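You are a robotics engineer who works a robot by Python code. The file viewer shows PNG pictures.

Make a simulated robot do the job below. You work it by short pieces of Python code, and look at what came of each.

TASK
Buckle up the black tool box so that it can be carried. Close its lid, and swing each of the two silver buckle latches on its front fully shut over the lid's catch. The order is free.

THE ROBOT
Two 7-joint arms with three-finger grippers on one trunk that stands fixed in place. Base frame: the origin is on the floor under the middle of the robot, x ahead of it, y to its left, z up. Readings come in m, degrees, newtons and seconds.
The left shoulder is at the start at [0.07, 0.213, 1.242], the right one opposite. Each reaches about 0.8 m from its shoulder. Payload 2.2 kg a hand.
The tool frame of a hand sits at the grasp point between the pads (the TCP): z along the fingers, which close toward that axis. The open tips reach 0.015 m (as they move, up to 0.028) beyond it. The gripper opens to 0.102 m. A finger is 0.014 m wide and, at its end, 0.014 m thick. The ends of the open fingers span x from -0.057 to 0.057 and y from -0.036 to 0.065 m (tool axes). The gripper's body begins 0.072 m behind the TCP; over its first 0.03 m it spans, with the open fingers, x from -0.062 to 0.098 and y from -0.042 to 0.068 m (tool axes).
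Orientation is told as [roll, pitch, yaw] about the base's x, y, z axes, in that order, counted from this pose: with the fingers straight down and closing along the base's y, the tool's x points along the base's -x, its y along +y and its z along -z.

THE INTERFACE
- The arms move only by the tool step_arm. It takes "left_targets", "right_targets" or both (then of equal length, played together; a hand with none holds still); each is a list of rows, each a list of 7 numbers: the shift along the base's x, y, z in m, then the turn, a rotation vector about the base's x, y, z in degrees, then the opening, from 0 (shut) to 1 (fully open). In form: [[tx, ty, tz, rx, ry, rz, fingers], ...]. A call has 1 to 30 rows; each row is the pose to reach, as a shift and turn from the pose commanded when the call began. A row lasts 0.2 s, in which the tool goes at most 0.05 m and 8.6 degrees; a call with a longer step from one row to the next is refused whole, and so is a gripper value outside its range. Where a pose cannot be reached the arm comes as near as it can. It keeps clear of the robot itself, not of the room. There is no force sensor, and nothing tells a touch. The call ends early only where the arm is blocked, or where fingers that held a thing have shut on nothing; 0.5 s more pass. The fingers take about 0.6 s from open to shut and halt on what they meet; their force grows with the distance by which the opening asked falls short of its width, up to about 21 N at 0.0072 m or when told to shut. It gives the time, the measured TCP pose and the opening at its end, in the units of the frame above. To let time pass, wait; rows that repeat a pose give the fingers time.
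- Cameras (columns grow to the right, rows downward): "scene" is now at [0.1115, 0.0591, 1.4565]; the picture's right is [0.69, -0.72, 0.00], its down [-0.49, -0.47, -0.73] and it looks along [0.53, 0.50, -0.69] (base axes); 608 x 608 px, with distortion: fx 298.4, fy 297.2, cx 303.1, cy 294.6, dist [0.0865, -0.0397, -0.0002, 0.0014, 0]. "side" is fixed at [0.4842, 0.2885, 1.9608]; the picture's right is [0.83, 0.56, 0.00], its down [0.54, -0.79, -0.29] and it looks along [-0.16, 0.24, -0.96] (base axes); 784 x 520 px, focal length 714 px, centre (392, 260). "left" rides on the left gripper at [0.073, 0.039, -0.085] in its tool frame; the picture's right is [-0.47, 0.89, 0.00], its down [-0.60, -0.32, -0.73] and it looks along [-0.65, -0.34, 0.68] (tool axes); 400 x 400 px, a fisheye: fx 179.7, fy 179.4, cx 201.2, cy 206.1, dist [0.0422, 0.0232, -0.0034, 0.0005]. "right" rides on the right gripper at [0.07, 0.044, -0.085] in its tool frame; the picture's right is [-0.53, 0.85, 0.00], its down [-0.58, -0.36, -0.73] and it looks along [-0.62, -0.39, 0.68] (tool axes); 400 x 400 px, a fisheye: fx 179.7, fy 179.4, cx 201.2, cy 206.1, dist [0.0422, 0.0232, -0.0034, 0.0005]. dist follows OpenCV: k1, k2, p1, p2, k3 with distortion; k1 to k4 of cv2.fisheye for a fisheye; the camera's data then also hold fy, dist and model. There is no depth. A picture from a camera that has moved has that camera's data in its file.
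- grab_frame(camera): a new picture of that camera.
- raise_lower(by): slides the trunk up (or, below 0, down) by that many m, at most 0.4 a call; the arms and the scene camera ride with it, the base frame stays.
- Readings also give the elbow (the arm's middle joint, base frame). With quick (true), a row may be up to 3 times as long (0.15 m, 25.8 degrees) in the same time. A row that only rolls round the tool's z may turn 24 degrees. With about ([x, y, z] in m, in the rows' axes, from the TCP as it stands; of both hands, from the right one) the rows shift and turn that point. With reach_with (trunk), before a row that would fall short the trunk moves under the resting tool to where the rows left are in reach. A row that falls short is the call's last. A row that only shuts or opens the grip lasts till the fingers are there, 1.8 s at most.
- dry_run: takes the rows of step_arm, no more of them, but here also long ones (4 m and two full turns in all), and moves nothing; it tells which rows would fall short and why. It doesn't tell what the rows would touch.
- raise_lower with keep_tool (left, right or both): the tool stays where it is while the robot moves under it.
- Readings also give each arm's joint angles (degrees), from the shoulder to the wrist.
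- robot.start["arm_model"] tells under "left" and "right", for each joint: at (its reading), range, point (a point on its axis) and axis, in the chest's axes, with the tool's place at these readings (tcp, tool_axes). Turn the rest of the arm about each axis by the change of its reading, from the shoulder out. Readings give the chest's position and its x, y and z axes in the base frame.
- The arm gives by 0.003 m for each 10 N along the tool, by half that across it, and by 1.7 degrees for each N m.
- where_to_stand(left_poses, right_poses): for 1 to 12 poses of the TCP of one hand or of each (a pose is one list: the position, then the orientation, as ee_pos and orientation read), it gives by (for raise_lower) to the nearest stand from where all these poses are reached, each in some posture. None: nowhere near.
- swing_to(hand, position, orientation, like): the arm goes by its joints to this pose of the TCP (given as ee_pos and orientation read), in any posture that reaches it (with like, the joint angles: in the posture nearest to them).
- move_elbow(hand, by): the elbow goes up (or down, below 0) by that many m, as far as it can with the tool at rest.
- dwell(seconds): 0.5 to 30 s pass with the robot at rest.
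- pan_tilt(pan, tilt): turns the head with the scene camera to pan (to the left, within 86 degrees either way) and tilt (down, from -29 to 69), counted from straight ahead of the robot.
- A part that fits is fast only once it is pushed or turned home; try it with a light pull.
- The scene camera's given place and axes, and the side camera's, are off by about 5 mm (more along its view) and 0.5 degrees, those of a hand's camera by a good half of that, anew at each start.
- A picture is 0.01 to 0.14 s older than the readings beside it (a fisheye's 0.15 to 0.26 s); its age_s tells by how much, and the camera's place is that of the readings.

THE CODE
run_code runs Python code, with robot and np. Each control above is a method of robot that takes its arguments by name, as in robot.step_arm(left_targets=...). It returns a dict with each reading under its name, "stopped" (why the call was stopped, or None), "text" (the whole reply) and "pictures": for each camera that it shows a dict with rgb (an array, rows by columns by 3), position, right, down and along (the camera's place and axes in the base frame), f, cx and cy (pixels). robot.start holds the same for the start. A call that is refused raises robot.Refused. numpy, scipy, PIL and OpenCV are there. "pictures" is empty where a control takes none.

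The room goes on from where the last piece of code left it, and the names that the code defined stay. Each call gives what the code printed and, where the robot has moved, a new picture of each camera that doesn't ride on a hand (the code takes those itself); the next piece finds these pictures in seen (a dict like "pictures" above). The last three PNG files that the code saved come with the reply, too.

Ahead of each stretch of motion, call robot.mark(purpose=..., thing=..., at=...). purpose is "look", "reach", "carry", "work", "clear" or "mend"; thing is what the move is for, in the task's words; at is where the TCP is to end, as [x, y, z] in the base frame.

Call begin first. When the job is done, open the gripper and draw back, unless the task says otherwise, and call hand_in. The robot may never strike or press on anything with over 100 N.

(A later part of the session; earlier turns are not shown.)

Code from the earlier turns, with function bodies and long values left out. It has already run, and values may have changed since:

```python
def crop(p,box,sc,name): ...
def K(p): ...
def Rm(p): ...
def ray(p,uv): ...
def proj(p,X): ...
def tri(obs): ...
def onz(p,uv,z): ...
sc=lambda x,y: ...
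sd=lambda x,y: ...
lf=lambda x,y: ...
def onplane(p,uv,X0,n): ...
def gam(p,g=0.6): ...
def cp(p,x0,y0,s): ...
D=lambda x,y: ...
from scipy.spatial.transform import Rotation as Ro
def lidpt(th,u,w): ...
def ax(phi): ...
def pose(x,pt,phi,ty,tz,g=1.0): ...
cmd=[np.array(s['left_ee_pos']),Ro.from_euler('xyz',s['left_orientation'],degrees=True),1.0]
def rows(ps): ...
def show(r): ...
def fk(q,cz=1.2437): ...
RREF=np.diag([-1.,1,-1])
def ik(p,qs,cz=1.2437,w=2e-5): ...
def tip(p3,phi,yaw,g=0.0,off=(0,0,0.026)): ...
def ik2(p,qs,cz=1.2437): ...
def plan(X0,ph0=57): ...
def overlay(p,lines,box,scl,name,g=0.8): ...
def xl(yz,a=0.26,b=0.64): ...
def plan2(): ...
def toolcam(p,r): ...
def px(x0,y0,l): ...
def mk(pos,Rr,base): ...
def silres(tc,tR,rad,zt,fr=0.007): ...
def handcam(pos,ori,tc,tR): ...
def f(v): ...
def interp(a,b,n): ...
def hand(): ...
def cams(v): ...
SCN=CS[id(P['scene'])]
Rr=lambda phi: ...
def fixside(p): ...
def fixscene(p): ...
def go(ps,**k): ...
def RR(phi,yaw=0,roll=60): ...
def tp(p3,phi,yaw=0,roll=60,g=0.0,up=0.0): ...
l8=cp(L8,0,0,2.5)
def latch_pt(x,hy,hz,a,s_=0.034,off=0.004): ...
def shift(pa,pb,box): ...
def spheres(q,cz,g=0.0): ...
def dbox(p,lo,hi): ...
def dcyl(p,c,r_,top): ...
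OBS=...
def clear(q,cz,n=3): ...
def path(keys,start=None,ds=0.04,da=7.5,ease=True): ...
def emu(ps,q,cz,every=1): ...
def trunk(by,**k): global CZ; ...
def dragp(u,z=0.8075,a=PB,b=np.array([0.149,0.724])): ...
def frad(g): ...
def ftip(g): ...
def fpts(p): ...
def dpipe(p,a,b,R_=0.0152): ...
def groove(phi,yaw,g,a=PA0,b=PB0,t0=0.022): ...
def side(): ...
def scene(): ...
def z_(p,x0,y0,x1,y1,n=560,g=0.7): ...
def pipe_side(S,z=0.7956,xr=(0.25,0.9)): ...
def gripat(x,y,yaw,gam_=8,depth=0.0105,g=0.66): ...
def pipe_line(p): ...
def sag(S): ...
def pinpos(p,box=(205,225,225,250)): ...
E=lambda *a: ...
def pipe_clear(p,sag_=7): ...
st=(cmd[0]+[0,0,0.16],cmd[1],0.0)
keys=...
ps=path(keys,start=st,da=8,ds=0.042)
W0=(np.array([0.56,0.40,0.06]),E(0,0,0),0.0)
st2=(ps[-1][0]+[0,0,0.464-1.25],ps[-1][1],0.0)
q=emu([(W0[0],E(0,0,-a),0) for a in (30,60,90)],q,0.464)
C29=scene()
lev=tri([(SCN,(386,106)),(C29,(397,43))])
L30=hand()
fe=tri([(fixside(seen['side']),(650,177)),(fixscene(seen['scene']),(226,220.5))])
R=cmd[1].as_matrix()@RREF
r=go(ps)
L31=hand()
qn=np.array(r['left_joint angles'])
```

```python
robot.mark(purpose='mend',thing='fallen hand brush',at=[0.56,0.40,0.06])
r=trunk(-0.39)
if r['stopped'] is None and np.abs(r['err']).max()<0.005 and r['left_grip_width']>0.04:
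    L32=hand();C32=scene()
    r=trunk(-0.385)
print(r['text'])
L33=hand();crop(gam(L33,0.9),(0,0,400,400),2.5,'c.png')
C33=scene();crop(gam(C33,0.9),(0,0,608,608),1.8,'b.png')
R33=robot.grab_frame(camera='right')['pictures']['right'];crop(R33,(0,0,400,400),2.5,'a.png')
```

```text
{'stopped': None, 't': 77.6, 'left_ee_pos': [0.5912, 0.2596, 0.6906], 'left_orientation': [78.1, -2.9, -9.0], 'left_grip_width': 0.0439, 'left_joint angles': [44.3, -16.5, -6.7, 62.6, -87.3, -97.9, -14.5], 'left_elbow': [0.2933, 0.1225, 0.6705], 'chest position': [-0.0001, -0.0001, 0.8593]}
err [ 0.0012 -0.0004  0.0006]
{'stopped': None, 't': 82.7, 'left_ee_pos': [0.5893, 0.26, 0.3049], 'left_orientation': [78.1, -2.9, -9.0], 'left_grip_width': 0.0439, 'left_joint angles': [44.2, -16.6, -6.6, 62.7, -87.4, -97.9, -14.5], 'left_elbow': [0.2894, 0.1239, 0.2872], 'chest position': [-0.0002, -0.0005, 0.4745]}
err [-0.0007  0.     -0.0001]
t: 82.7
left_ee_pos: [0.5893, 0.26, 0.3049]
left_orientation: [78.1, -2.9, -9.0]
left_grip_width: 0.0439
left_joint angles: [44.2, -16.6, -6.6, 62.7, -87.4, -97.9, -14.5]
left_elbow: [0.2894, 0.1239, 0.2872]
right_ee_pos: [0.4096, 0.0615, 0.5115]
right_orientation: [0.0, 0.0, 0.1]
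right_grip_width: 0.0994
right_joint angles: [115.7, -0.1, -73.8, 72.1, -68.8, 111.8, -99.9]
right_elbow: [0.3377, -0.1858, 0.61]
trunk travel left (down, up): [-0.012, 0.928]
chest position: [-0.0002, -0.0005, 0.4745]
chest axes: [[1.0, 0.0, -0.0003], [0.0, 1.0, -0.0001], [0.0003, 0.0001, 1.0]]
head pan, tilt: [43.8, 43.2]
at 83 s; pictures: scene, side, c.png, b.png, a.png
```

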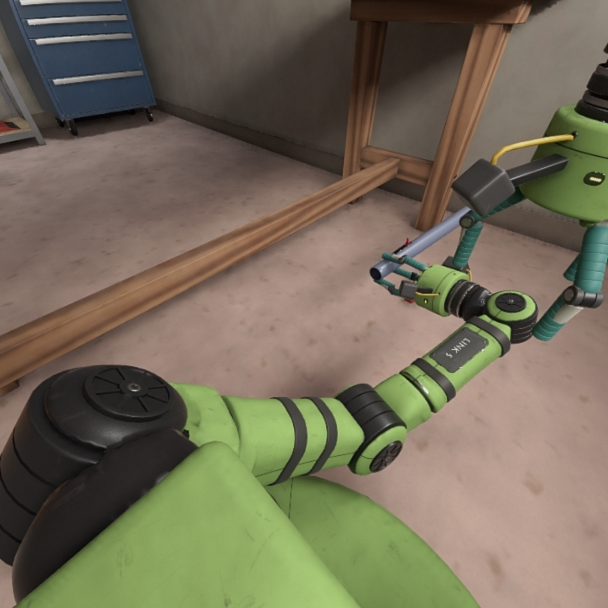

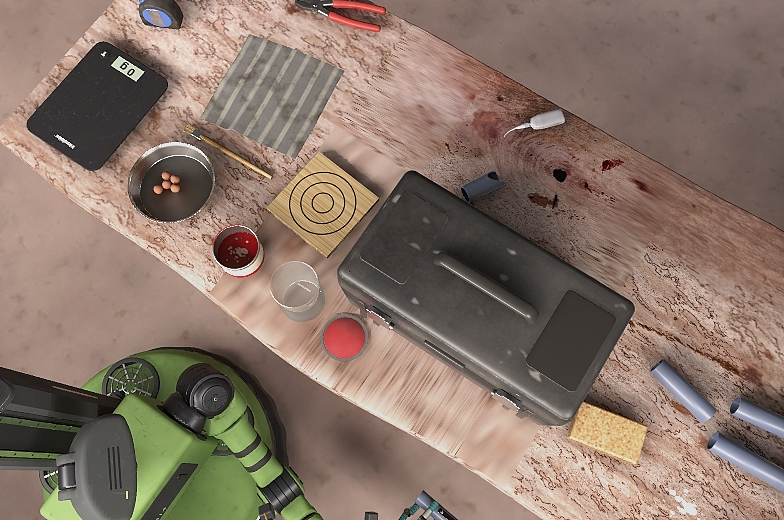

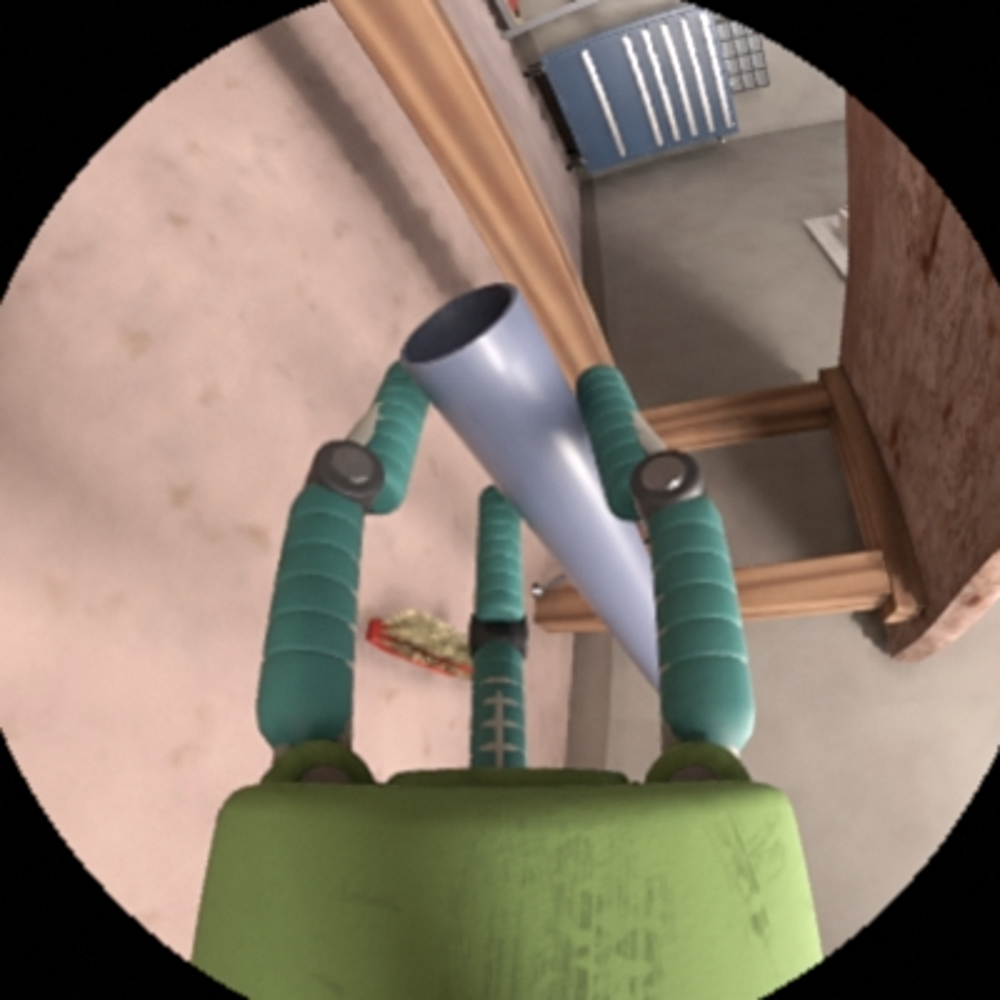

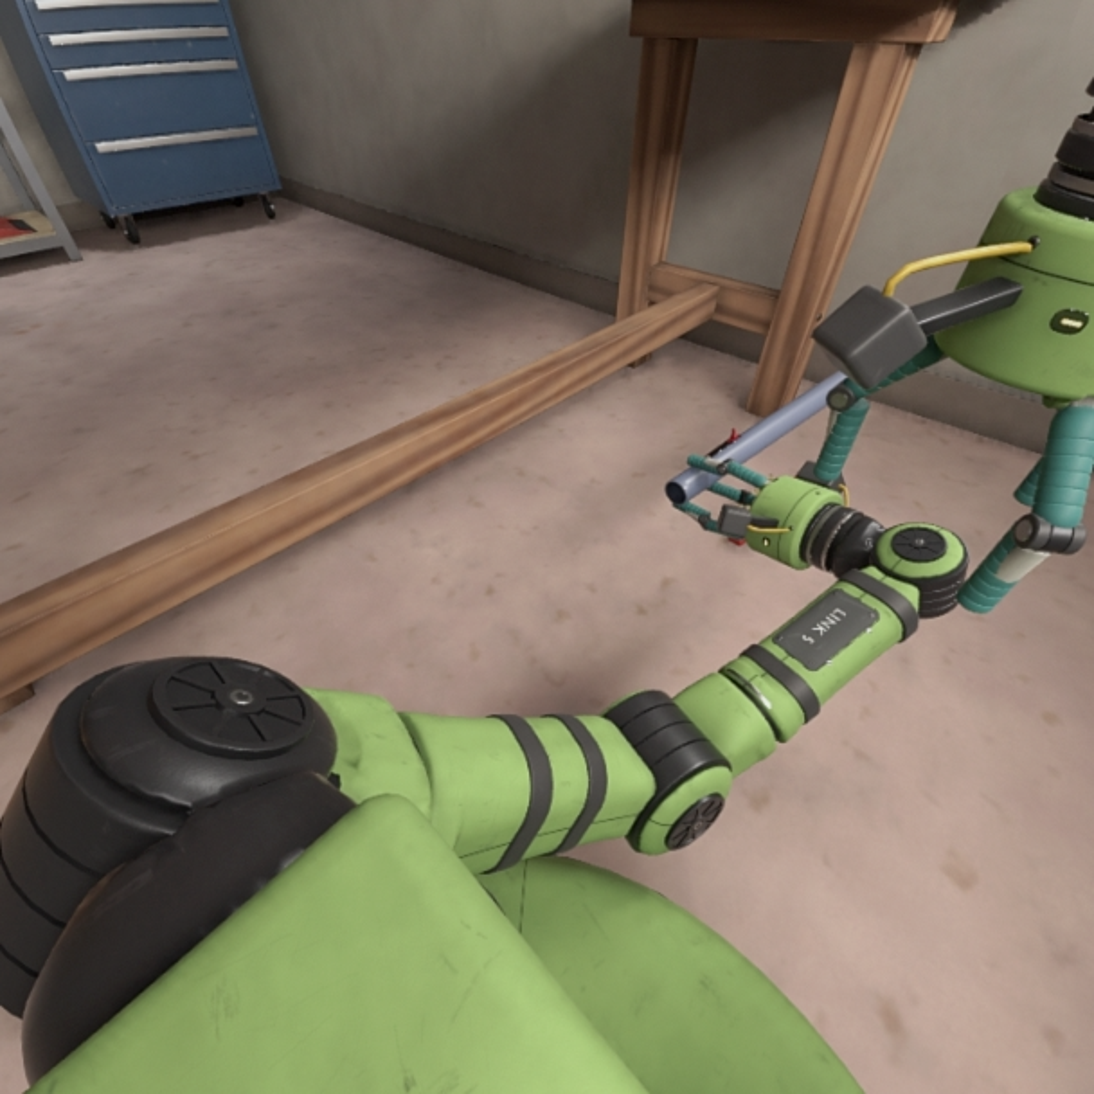

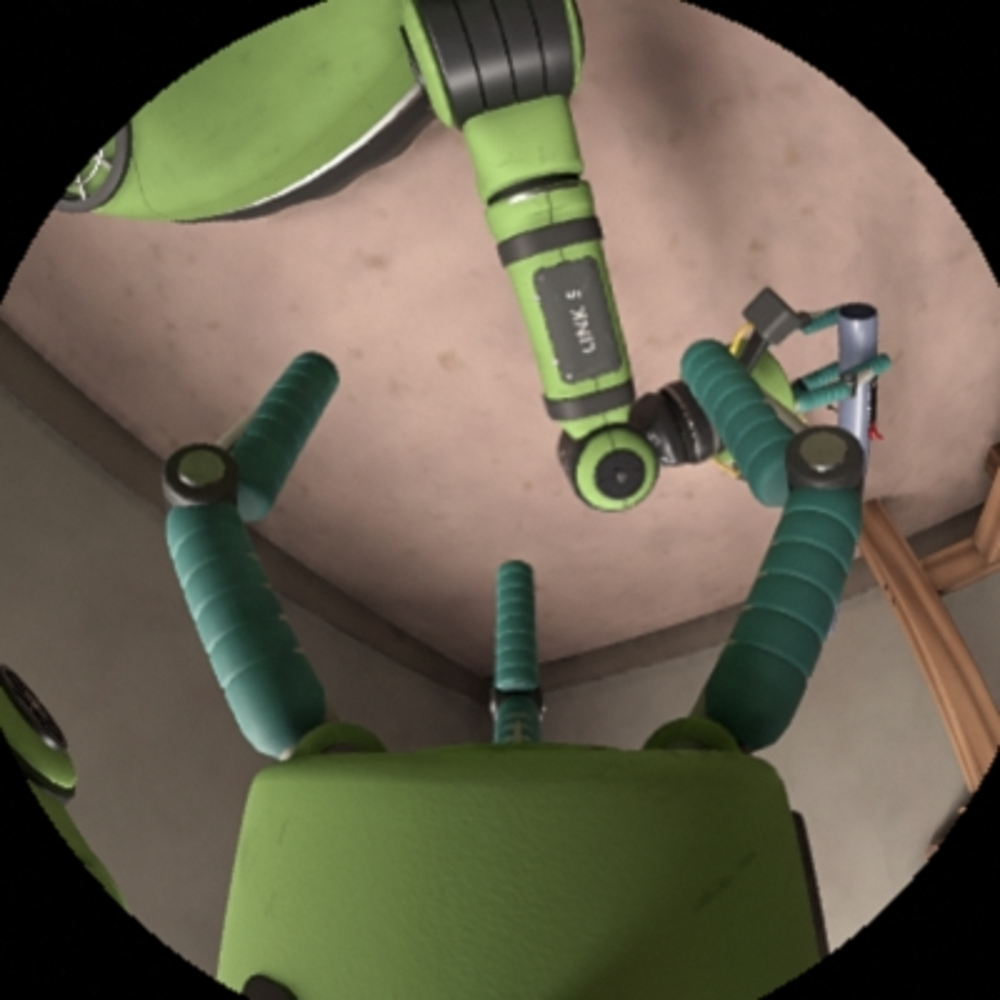

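```python
l33=cp(L33,0,0,2.5);l31=cp(L31,0,0,2.5)
print('head',onz(*l33(371,629),0.012),tri([l33(371,629),l31(134,617),l8(740,618)]),'bristles +y',onz(*l33(412,609),0.045),'end',onz(*l31(230,655),0.012))
print('beam',tri([cp(C33,0,0,1.8)(712,300),l33(640,440)]))
FE=np.array([-0.48,0.003,0.056])
def far(p): return p[0]+p[1].as_matrix()@RREF@FE
W0=(np.array([0.58,0.395,0.078]),E(10,0,1),0.0);print(far(W0))
ps=path([(np.array([0.583,0.385,0.19]),E(35,-1,-1),0.0),W0],da=8)
q=emu(ps,r['left_joint angles'],CZ,3)
for p in ps[-5:]:print(far(p).round(3))
d=robot.dry_run(left_targets=rows(ps));print(d['text'])
if 'every row' in d['text']:
    robot.mark(purpose='mend',thing='fallen hand brush',at=W0[0].round(3).tolist())
    r=go(ps)
    L34=hand();crop(gam(L34,0.9),(0,0,400,400),2.5,'c.png')
    C34=scene();overlay(C34,[(pipe_line(cmd)[0],far(cmd))],(250,180,480,400),4.5,'b.png',0.9)
    R34=robot.grab_frame(camera='right')['pictures']['right'];crop(R34,(0,0,400,400),2.5,'a.png')
```

```text
head [0.85202383 0.30104674 0.012     ] (array([0.864 , 0.3024, 0.0017]), [0.0022, 0.006, 0.0049]) bristles +y [0.87344826 0.33095697 0.045     ] end [1.1342774  0.29417659 0.012     ]
beam (array([0.9645, 0.5343, 0.3131]), [0.0455, 0.0455])
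[1.05970562 0.41605395 0.02337171]
0 [0.589 0.279 0.298] [ 44. -16.  -4.  66. -84. -97. -17.] 0.0 [0.29 0.13 0.28] [(0.191, 'upper', 'bench'), (0.223, 'elbow', 'floor')]
3 [0.585 0.36  0.24 ] [ 46. -11.  13.  70. -67. -94. -24.] 0.0 [0.31 0.16 0.29] [(0.191, 'upper', 'bench'), (0.227, 'elbow', 'floor')]
6 [0.582 0.39  0.16 ] [ 51.  -5.  29.  61. -51. -93. -27.] 0.0 [0.32 0.2  0.3 ] [(0.191, 'upper', 'bench'), (0.205, 'body', 'floor')]
9 [0.58  0.395 0.078] [ 54.   2.  40.  42. -39. -85. -26.] 0.0 [0.33 0.24 0.32] [(0.14, 'body', 'floor'), (0.154, 'cam', 'floor')]
[1.064 0.411 0.154]
[1.063 0.415 0.118]
[1.061 0.417 0.077]
[1.06  0.417 0.041]
[1.06  0.416 0.023]
left hand would fall short: row 1, 2, 3, 4, 5 (row 1: the arm would meet the robot's body; short by 0.005 m and 1.0 degrees; another posture of the arm reaches the last pose; with reach_with the robot looks for a place from which the rows are in reach)
at 83 s; pictures: scene, side
```

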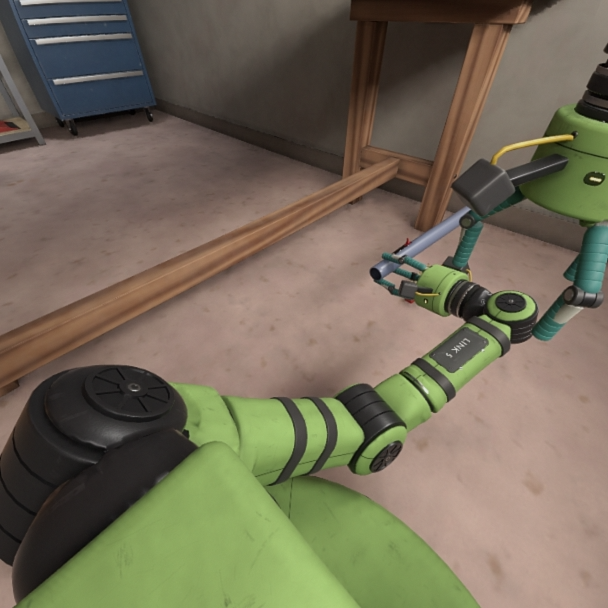

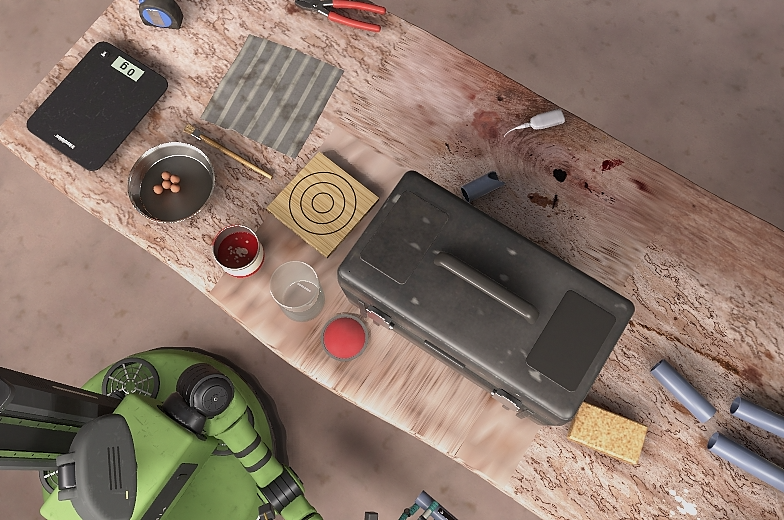

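```python
W0=(np.array([0.58,0.378,0.078]),E(10,0,0.5),0.0);print(far(W0))
ps=path([(np.array([0.615,0.31,0.275]),E(63,-2,-6),0.0),(np.array([0.615,0.37,0.19]),E(35,-1,-1),0.0),W0],da=8)
q=emu(ps,r['left_joint angles'],CZ,2)
d=robot.dry_run(left_targets=rows(ps));print(d['text'])
if 'every row' in d['text']:
    robot.mark(purpose='mend',thing='fallen hand brush',at=W0[0].round(3).tolist())
    r=go(ps)
    L34=hand();crop(gam(L34,0.9),(0,0,400,400),2.5,'c.png')
    C34=scene();overlay(C34,[(pipe_line(cmd)[0],far(cmd))],(250,180,480,400),4.5,'b.png',0.9)
    R34=robot.grab_frame(camera='right')['pictures']['right'];crop(R34,(0,0,400,400),2.5,'a.png')
```

```text
[1.05987108 0.39486698 0.02337171]
0 [0.6   0.276 0.298] [ 46. -16.  -3.  61. -84. -97. -14.] 0.0 [0.3  0.13 0.3 ] [(0.191, 'upper', 'bench'), (0.234, 'elbow', 'floor')]
2 [0.615 0.323 0.263] [ 52. -12.   8.  57. -72. -95. -16.] 0.0 [0.32 0.15 0.32] [(0.191, 'upper', 'bench'), (0.254, 'elbow', 'floor')]
4 [0.615 0.361 0.216] [ 55.  -8.  19.  54. -62. -92. -19.] 0.0 [0.33 0.18 0.32] [(0.191, 'upper', 'bench'), (0.242, 'body', 'floor')]
6 [0.61  0.374 0.157] [ 57.  -4.  28.  47. -51. -89. -20.] 0.0 [0.34 0.2  0.33] [(0.191, 'upper', 'bench'), (0.203, 'body', 'floor')]
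8 [0.586 0.378 0.093] [ 53.  -1.  37.  46. -41. -87. -25.] 0.0 [0.33 0.22 0.31] [(0.152, 'body', 'floor'), (0.17, 'cam', 'floor')]
9 [0.58  0.378 0.078] [ 53.  -0.  39.  45. -39. -86. -26.] 0.0 [0.32 0.23 0.31] [(0.14, 'body', 'floor'), (0.154, 'cam', 'floor')]
every row is in reach
{'stopped': None, 't': 85.2, 'left_ee_pos': [0.5791, 0.377, 0.0761], 'left_orientation': [10.0, -0.3, 0.1], 'left_grip_width': 0.0439, 'left_joint angles': [52.2, -0.1, 38.1, 46.0, -38.0, -86.5, -25.8], 'left_elbow': [0.3219, 0.2312, 0.3092], 'chest position': [-0.0002, -0.0004, 0.4746]}
err [-0.0009 -0.001  -0.0019] [ 0.  -0.3 -0.4]
at 85 s; pictures: scene, side, c.png, b.png, a.png
```

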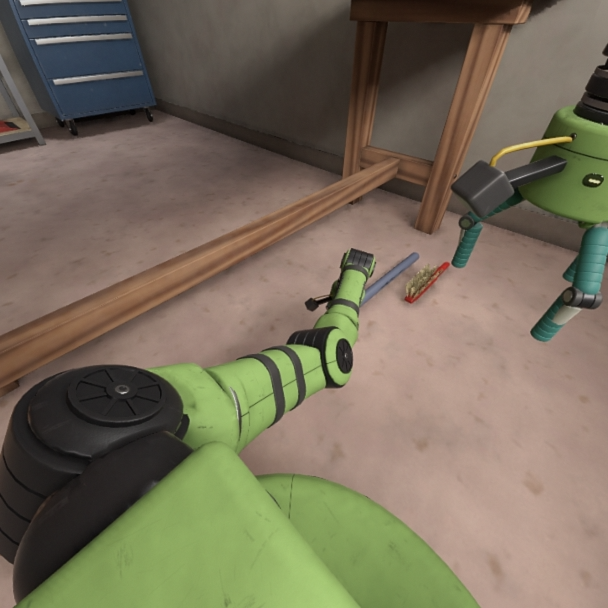

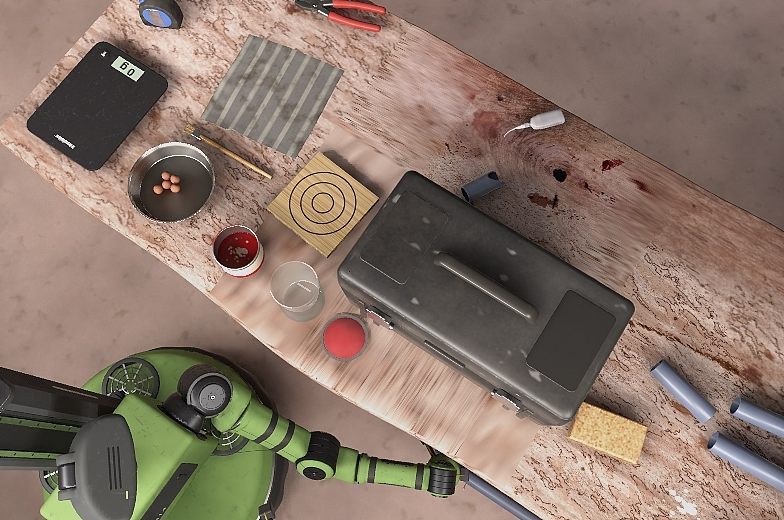

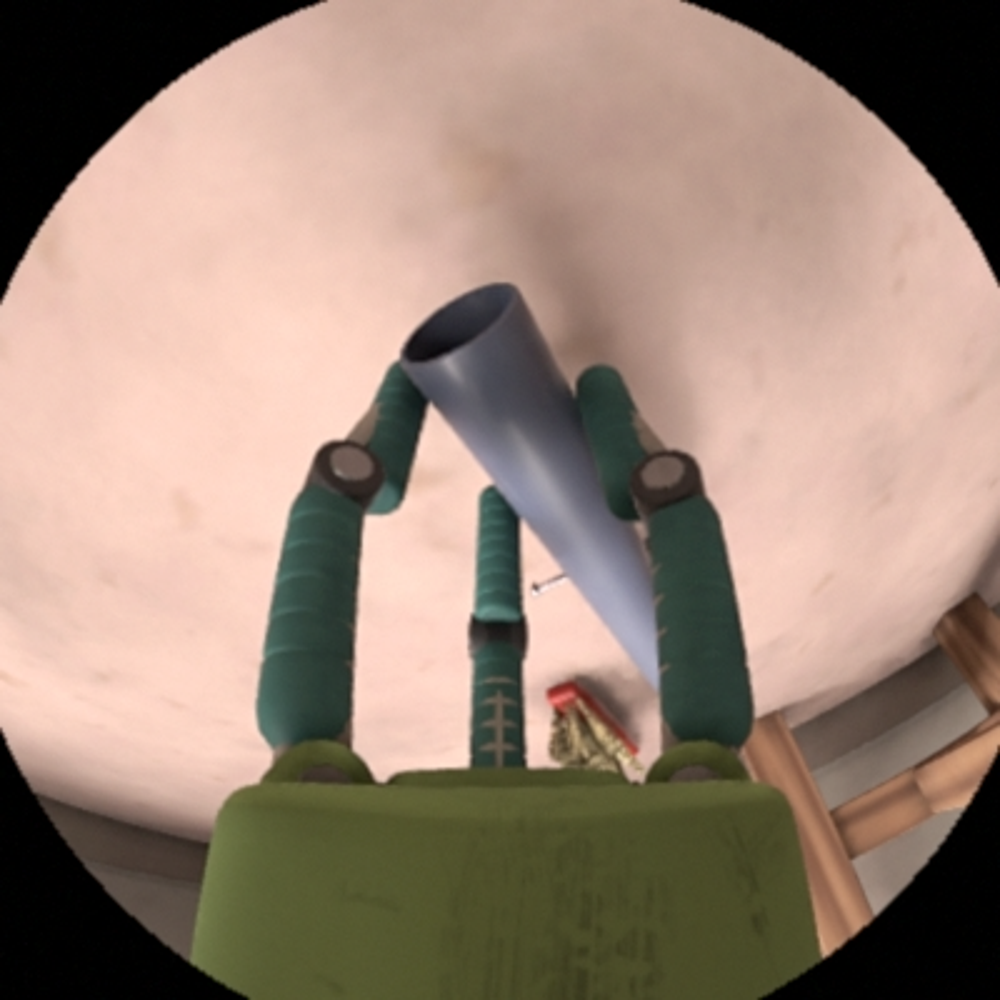

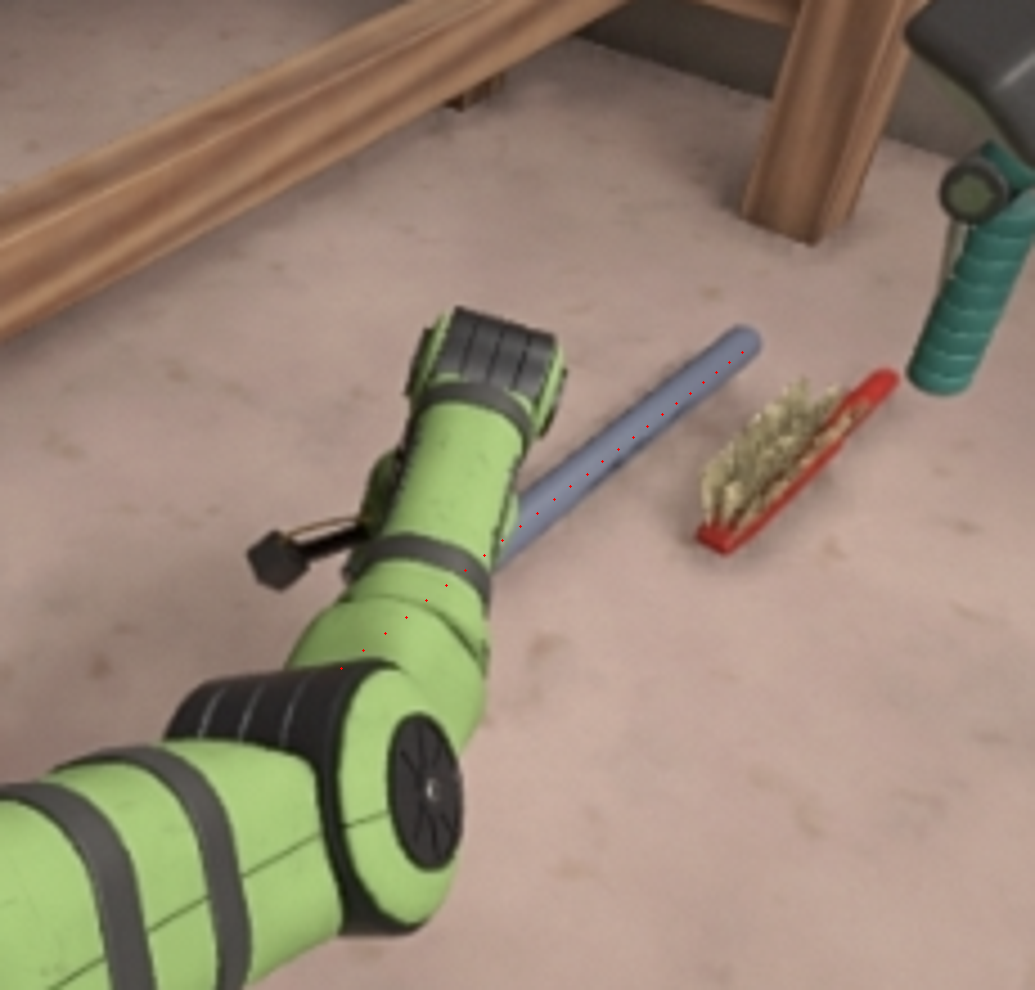

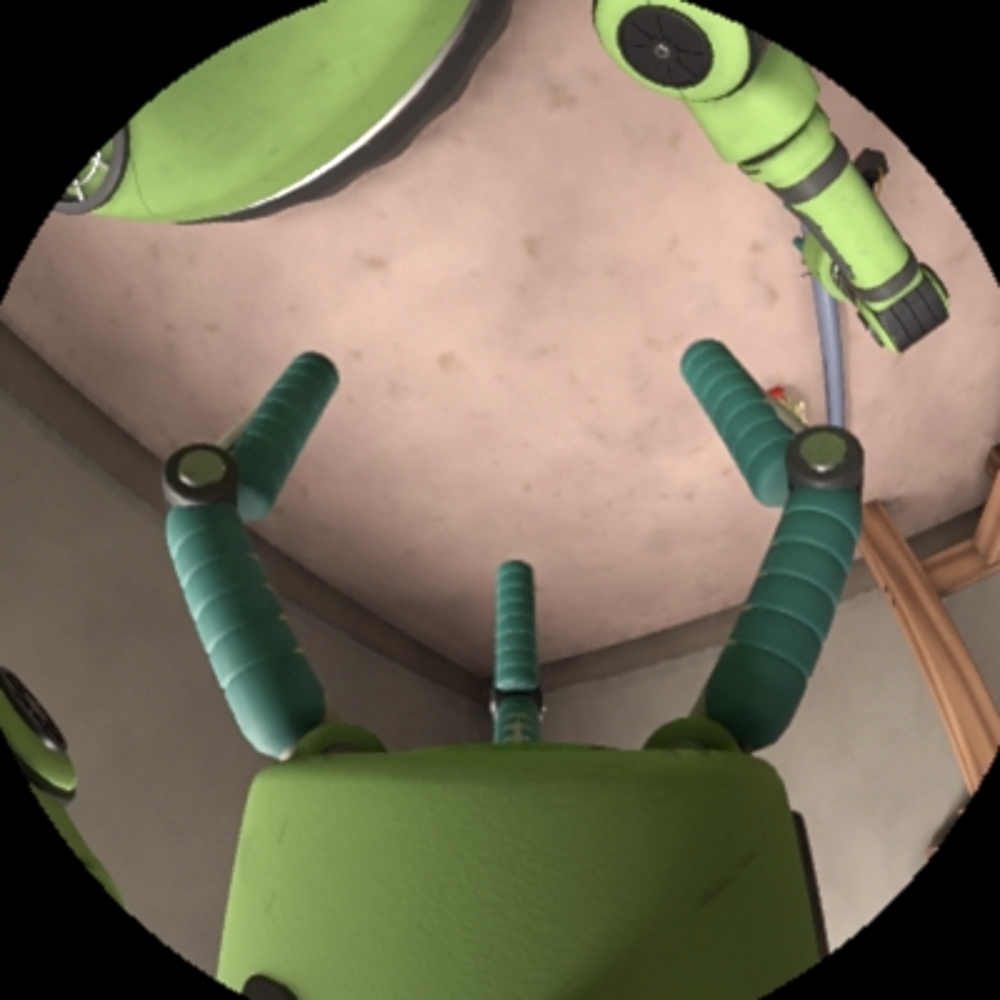

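```python
def wp(x,y,yaw,z=0.072,gm=10): return (np.array([x,y,z]),E(gm,0,yaw),0.0)
ps=[wp(0.582,0.366,0.3,0.074),wp(0.585,0.35,0),wp(0.587,0.336,-0.5),wp(0.588,0.327,-1.5)]+[wp(0.588,0.325,-a) for a in (3.5,6,9,12,15,18,21,23.5,25)]
d=robot.dry_run(left_targets=rows(ps));print(d['text'])
if 'every row' in d['text']:
    robot.mark(purpose='mend',thing='fallen hand brush',at=ps[-1][0].round(3).tolist())
    r=go(ps)
    L35=hand();crop(gam(L35,0.9),(0,0,400,400),2.5,'c.png')
    C35=scene();overlay(C35,[(pipe_line(cmd)[0],far(cmd))],(280,200,560,450),3.8,'b.png',0.9)
    R35=robot.grab_frame(camera='right')['pictures']['right'];crop(R35,(0,0,400,400),2.5,'a.png')
```

```text
every row is in reach
{'stopped': None, 't': 88.5, 'left_ee_pos': [0.5877, 0.3253, 0.07], 'left_orientation': [10.1, -0.3, -24.8], 'left_grip_width': 0.0439, 'left_joint angles': [47.5, -6.4, 34.3, 54.2, -35.2, -86.1, -47.7], 'left_elbow': [0.3056, 0.1954, 0.2895], 'chest position': [-0.0003, -0.0005, 0.4747]}
err [-0.0003  0.0003 -0.002 ] [-0.  -0.3  0.2]
at 89 s; pictures: scene, side, c.png, b.png, a.png
```

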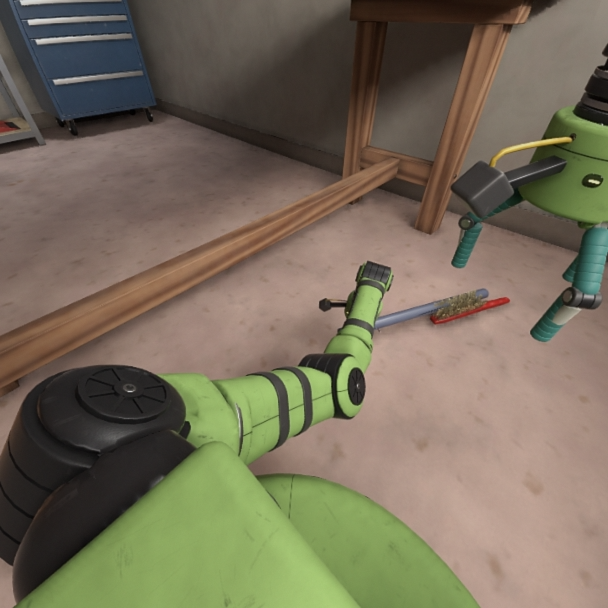

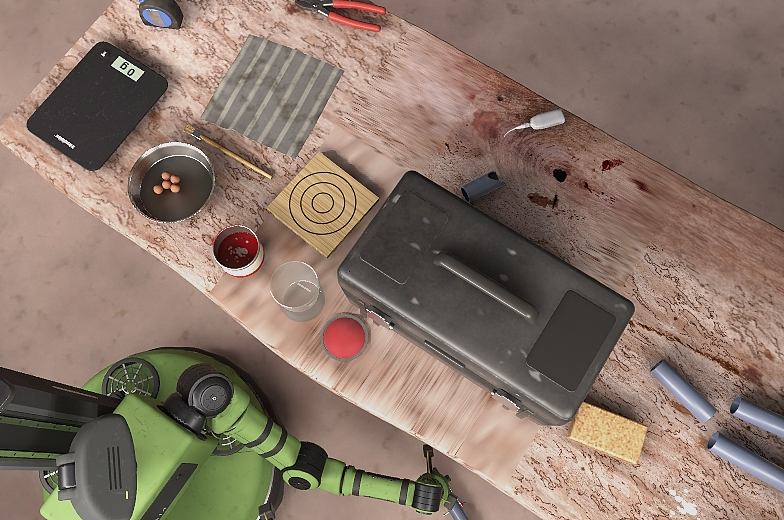

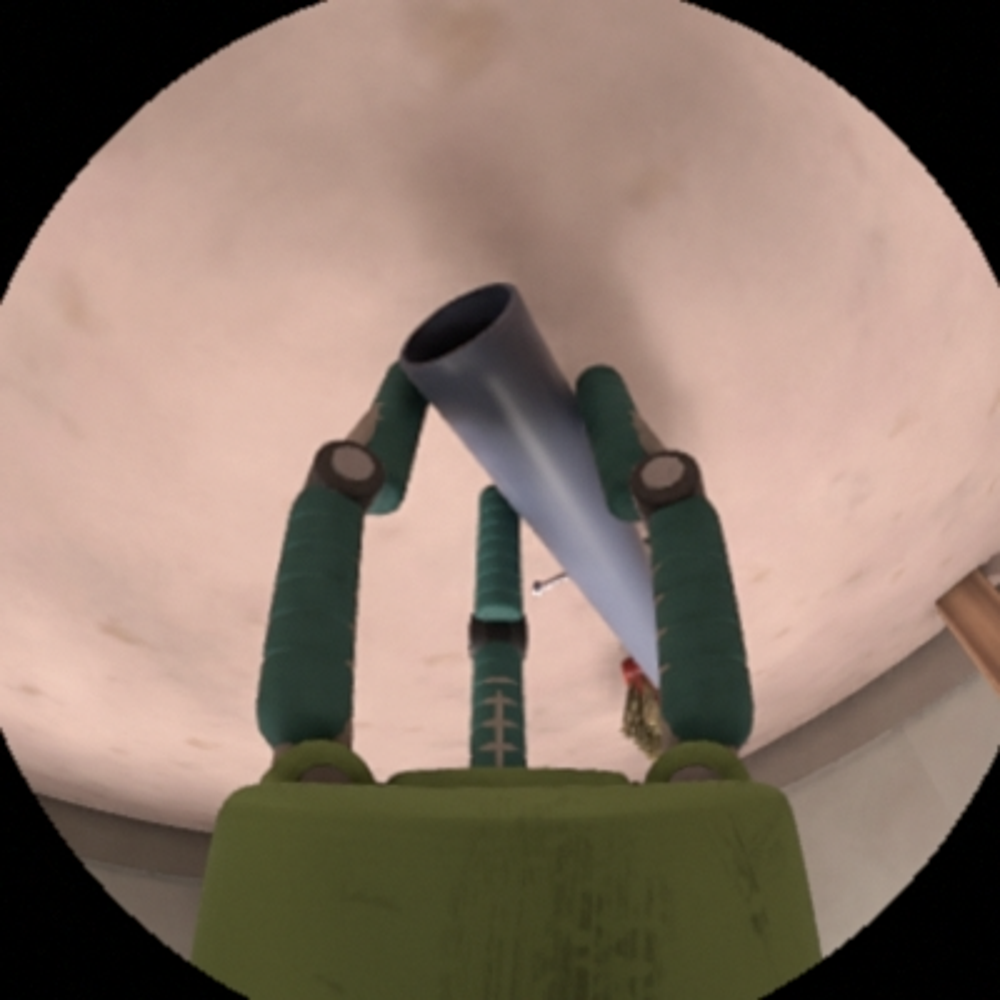

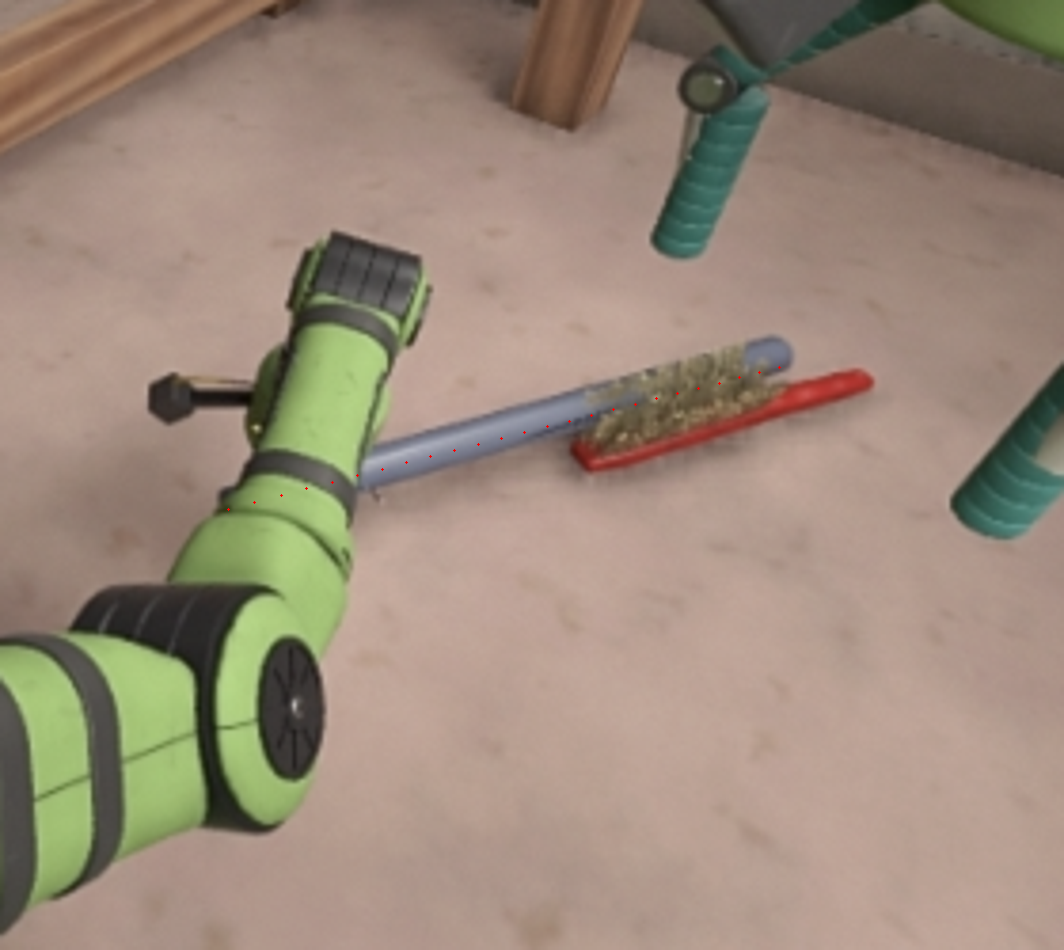

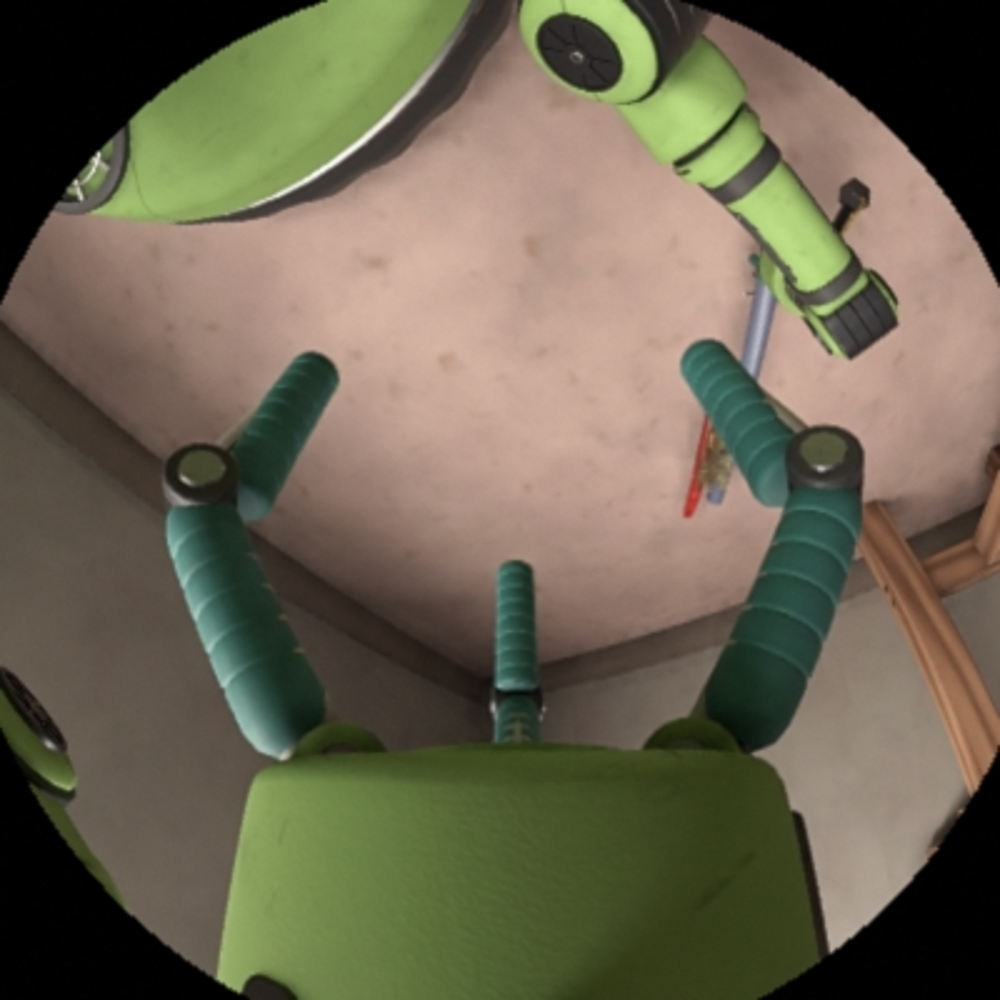

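```python
angs=np.r_[27,np.arange(30.5,84,3.8),86.5,88]
ps=[wp(0.588+0.003*(a-25)/63,0.325+0.003*(a-25)/63,-a,0.072,10-9*(a-25)/63) for a in angs]
d=robot.dry_run(left_targets=rows(ps));print(d['text'])
if 'every row' in d['text']:
    robot.mark(purpose='mend',thing='fallen hand brush',at=ps[-1][0].round(3).tolist())
    r=go(ps)
    L36=hand();crop(gam(L36,0.9),(0,0,400,400),2.5,'c.png')
    C36=scene();overlay(C36,[(pipe_line(cmd)[0],far(cmd))],(280,230,608,608),3,'b.png',0.9)
    R36=robot.grab_frame(camera='right')['pictures']['right'];crop(R36,(0,0,400,400),2.5,'a.png')
```

```text
every row is in reach
{'stopped': None, 't': 92.6, 'left_ee_pos': [0.5908, 0.3274, 0.0718], 'left_orientation': [1.3, -0.8, -87.8], 'left_grip_width': 0.0439, 'left_joint angles': [51.3, 3.6, 25.9, 42.0, -16.7, -90.0, -107.5], 'left_elbow': [0.3178, 0.2458, 0.3064], 'chest position': [-0.0003, -0.0005, 0.4747]}
err [-0.0002 -0.0006 -0.0002] [-0.8 -0.3  0.2]
at 93 s; pictures: scene, side, c.png, b.png, a.png
```

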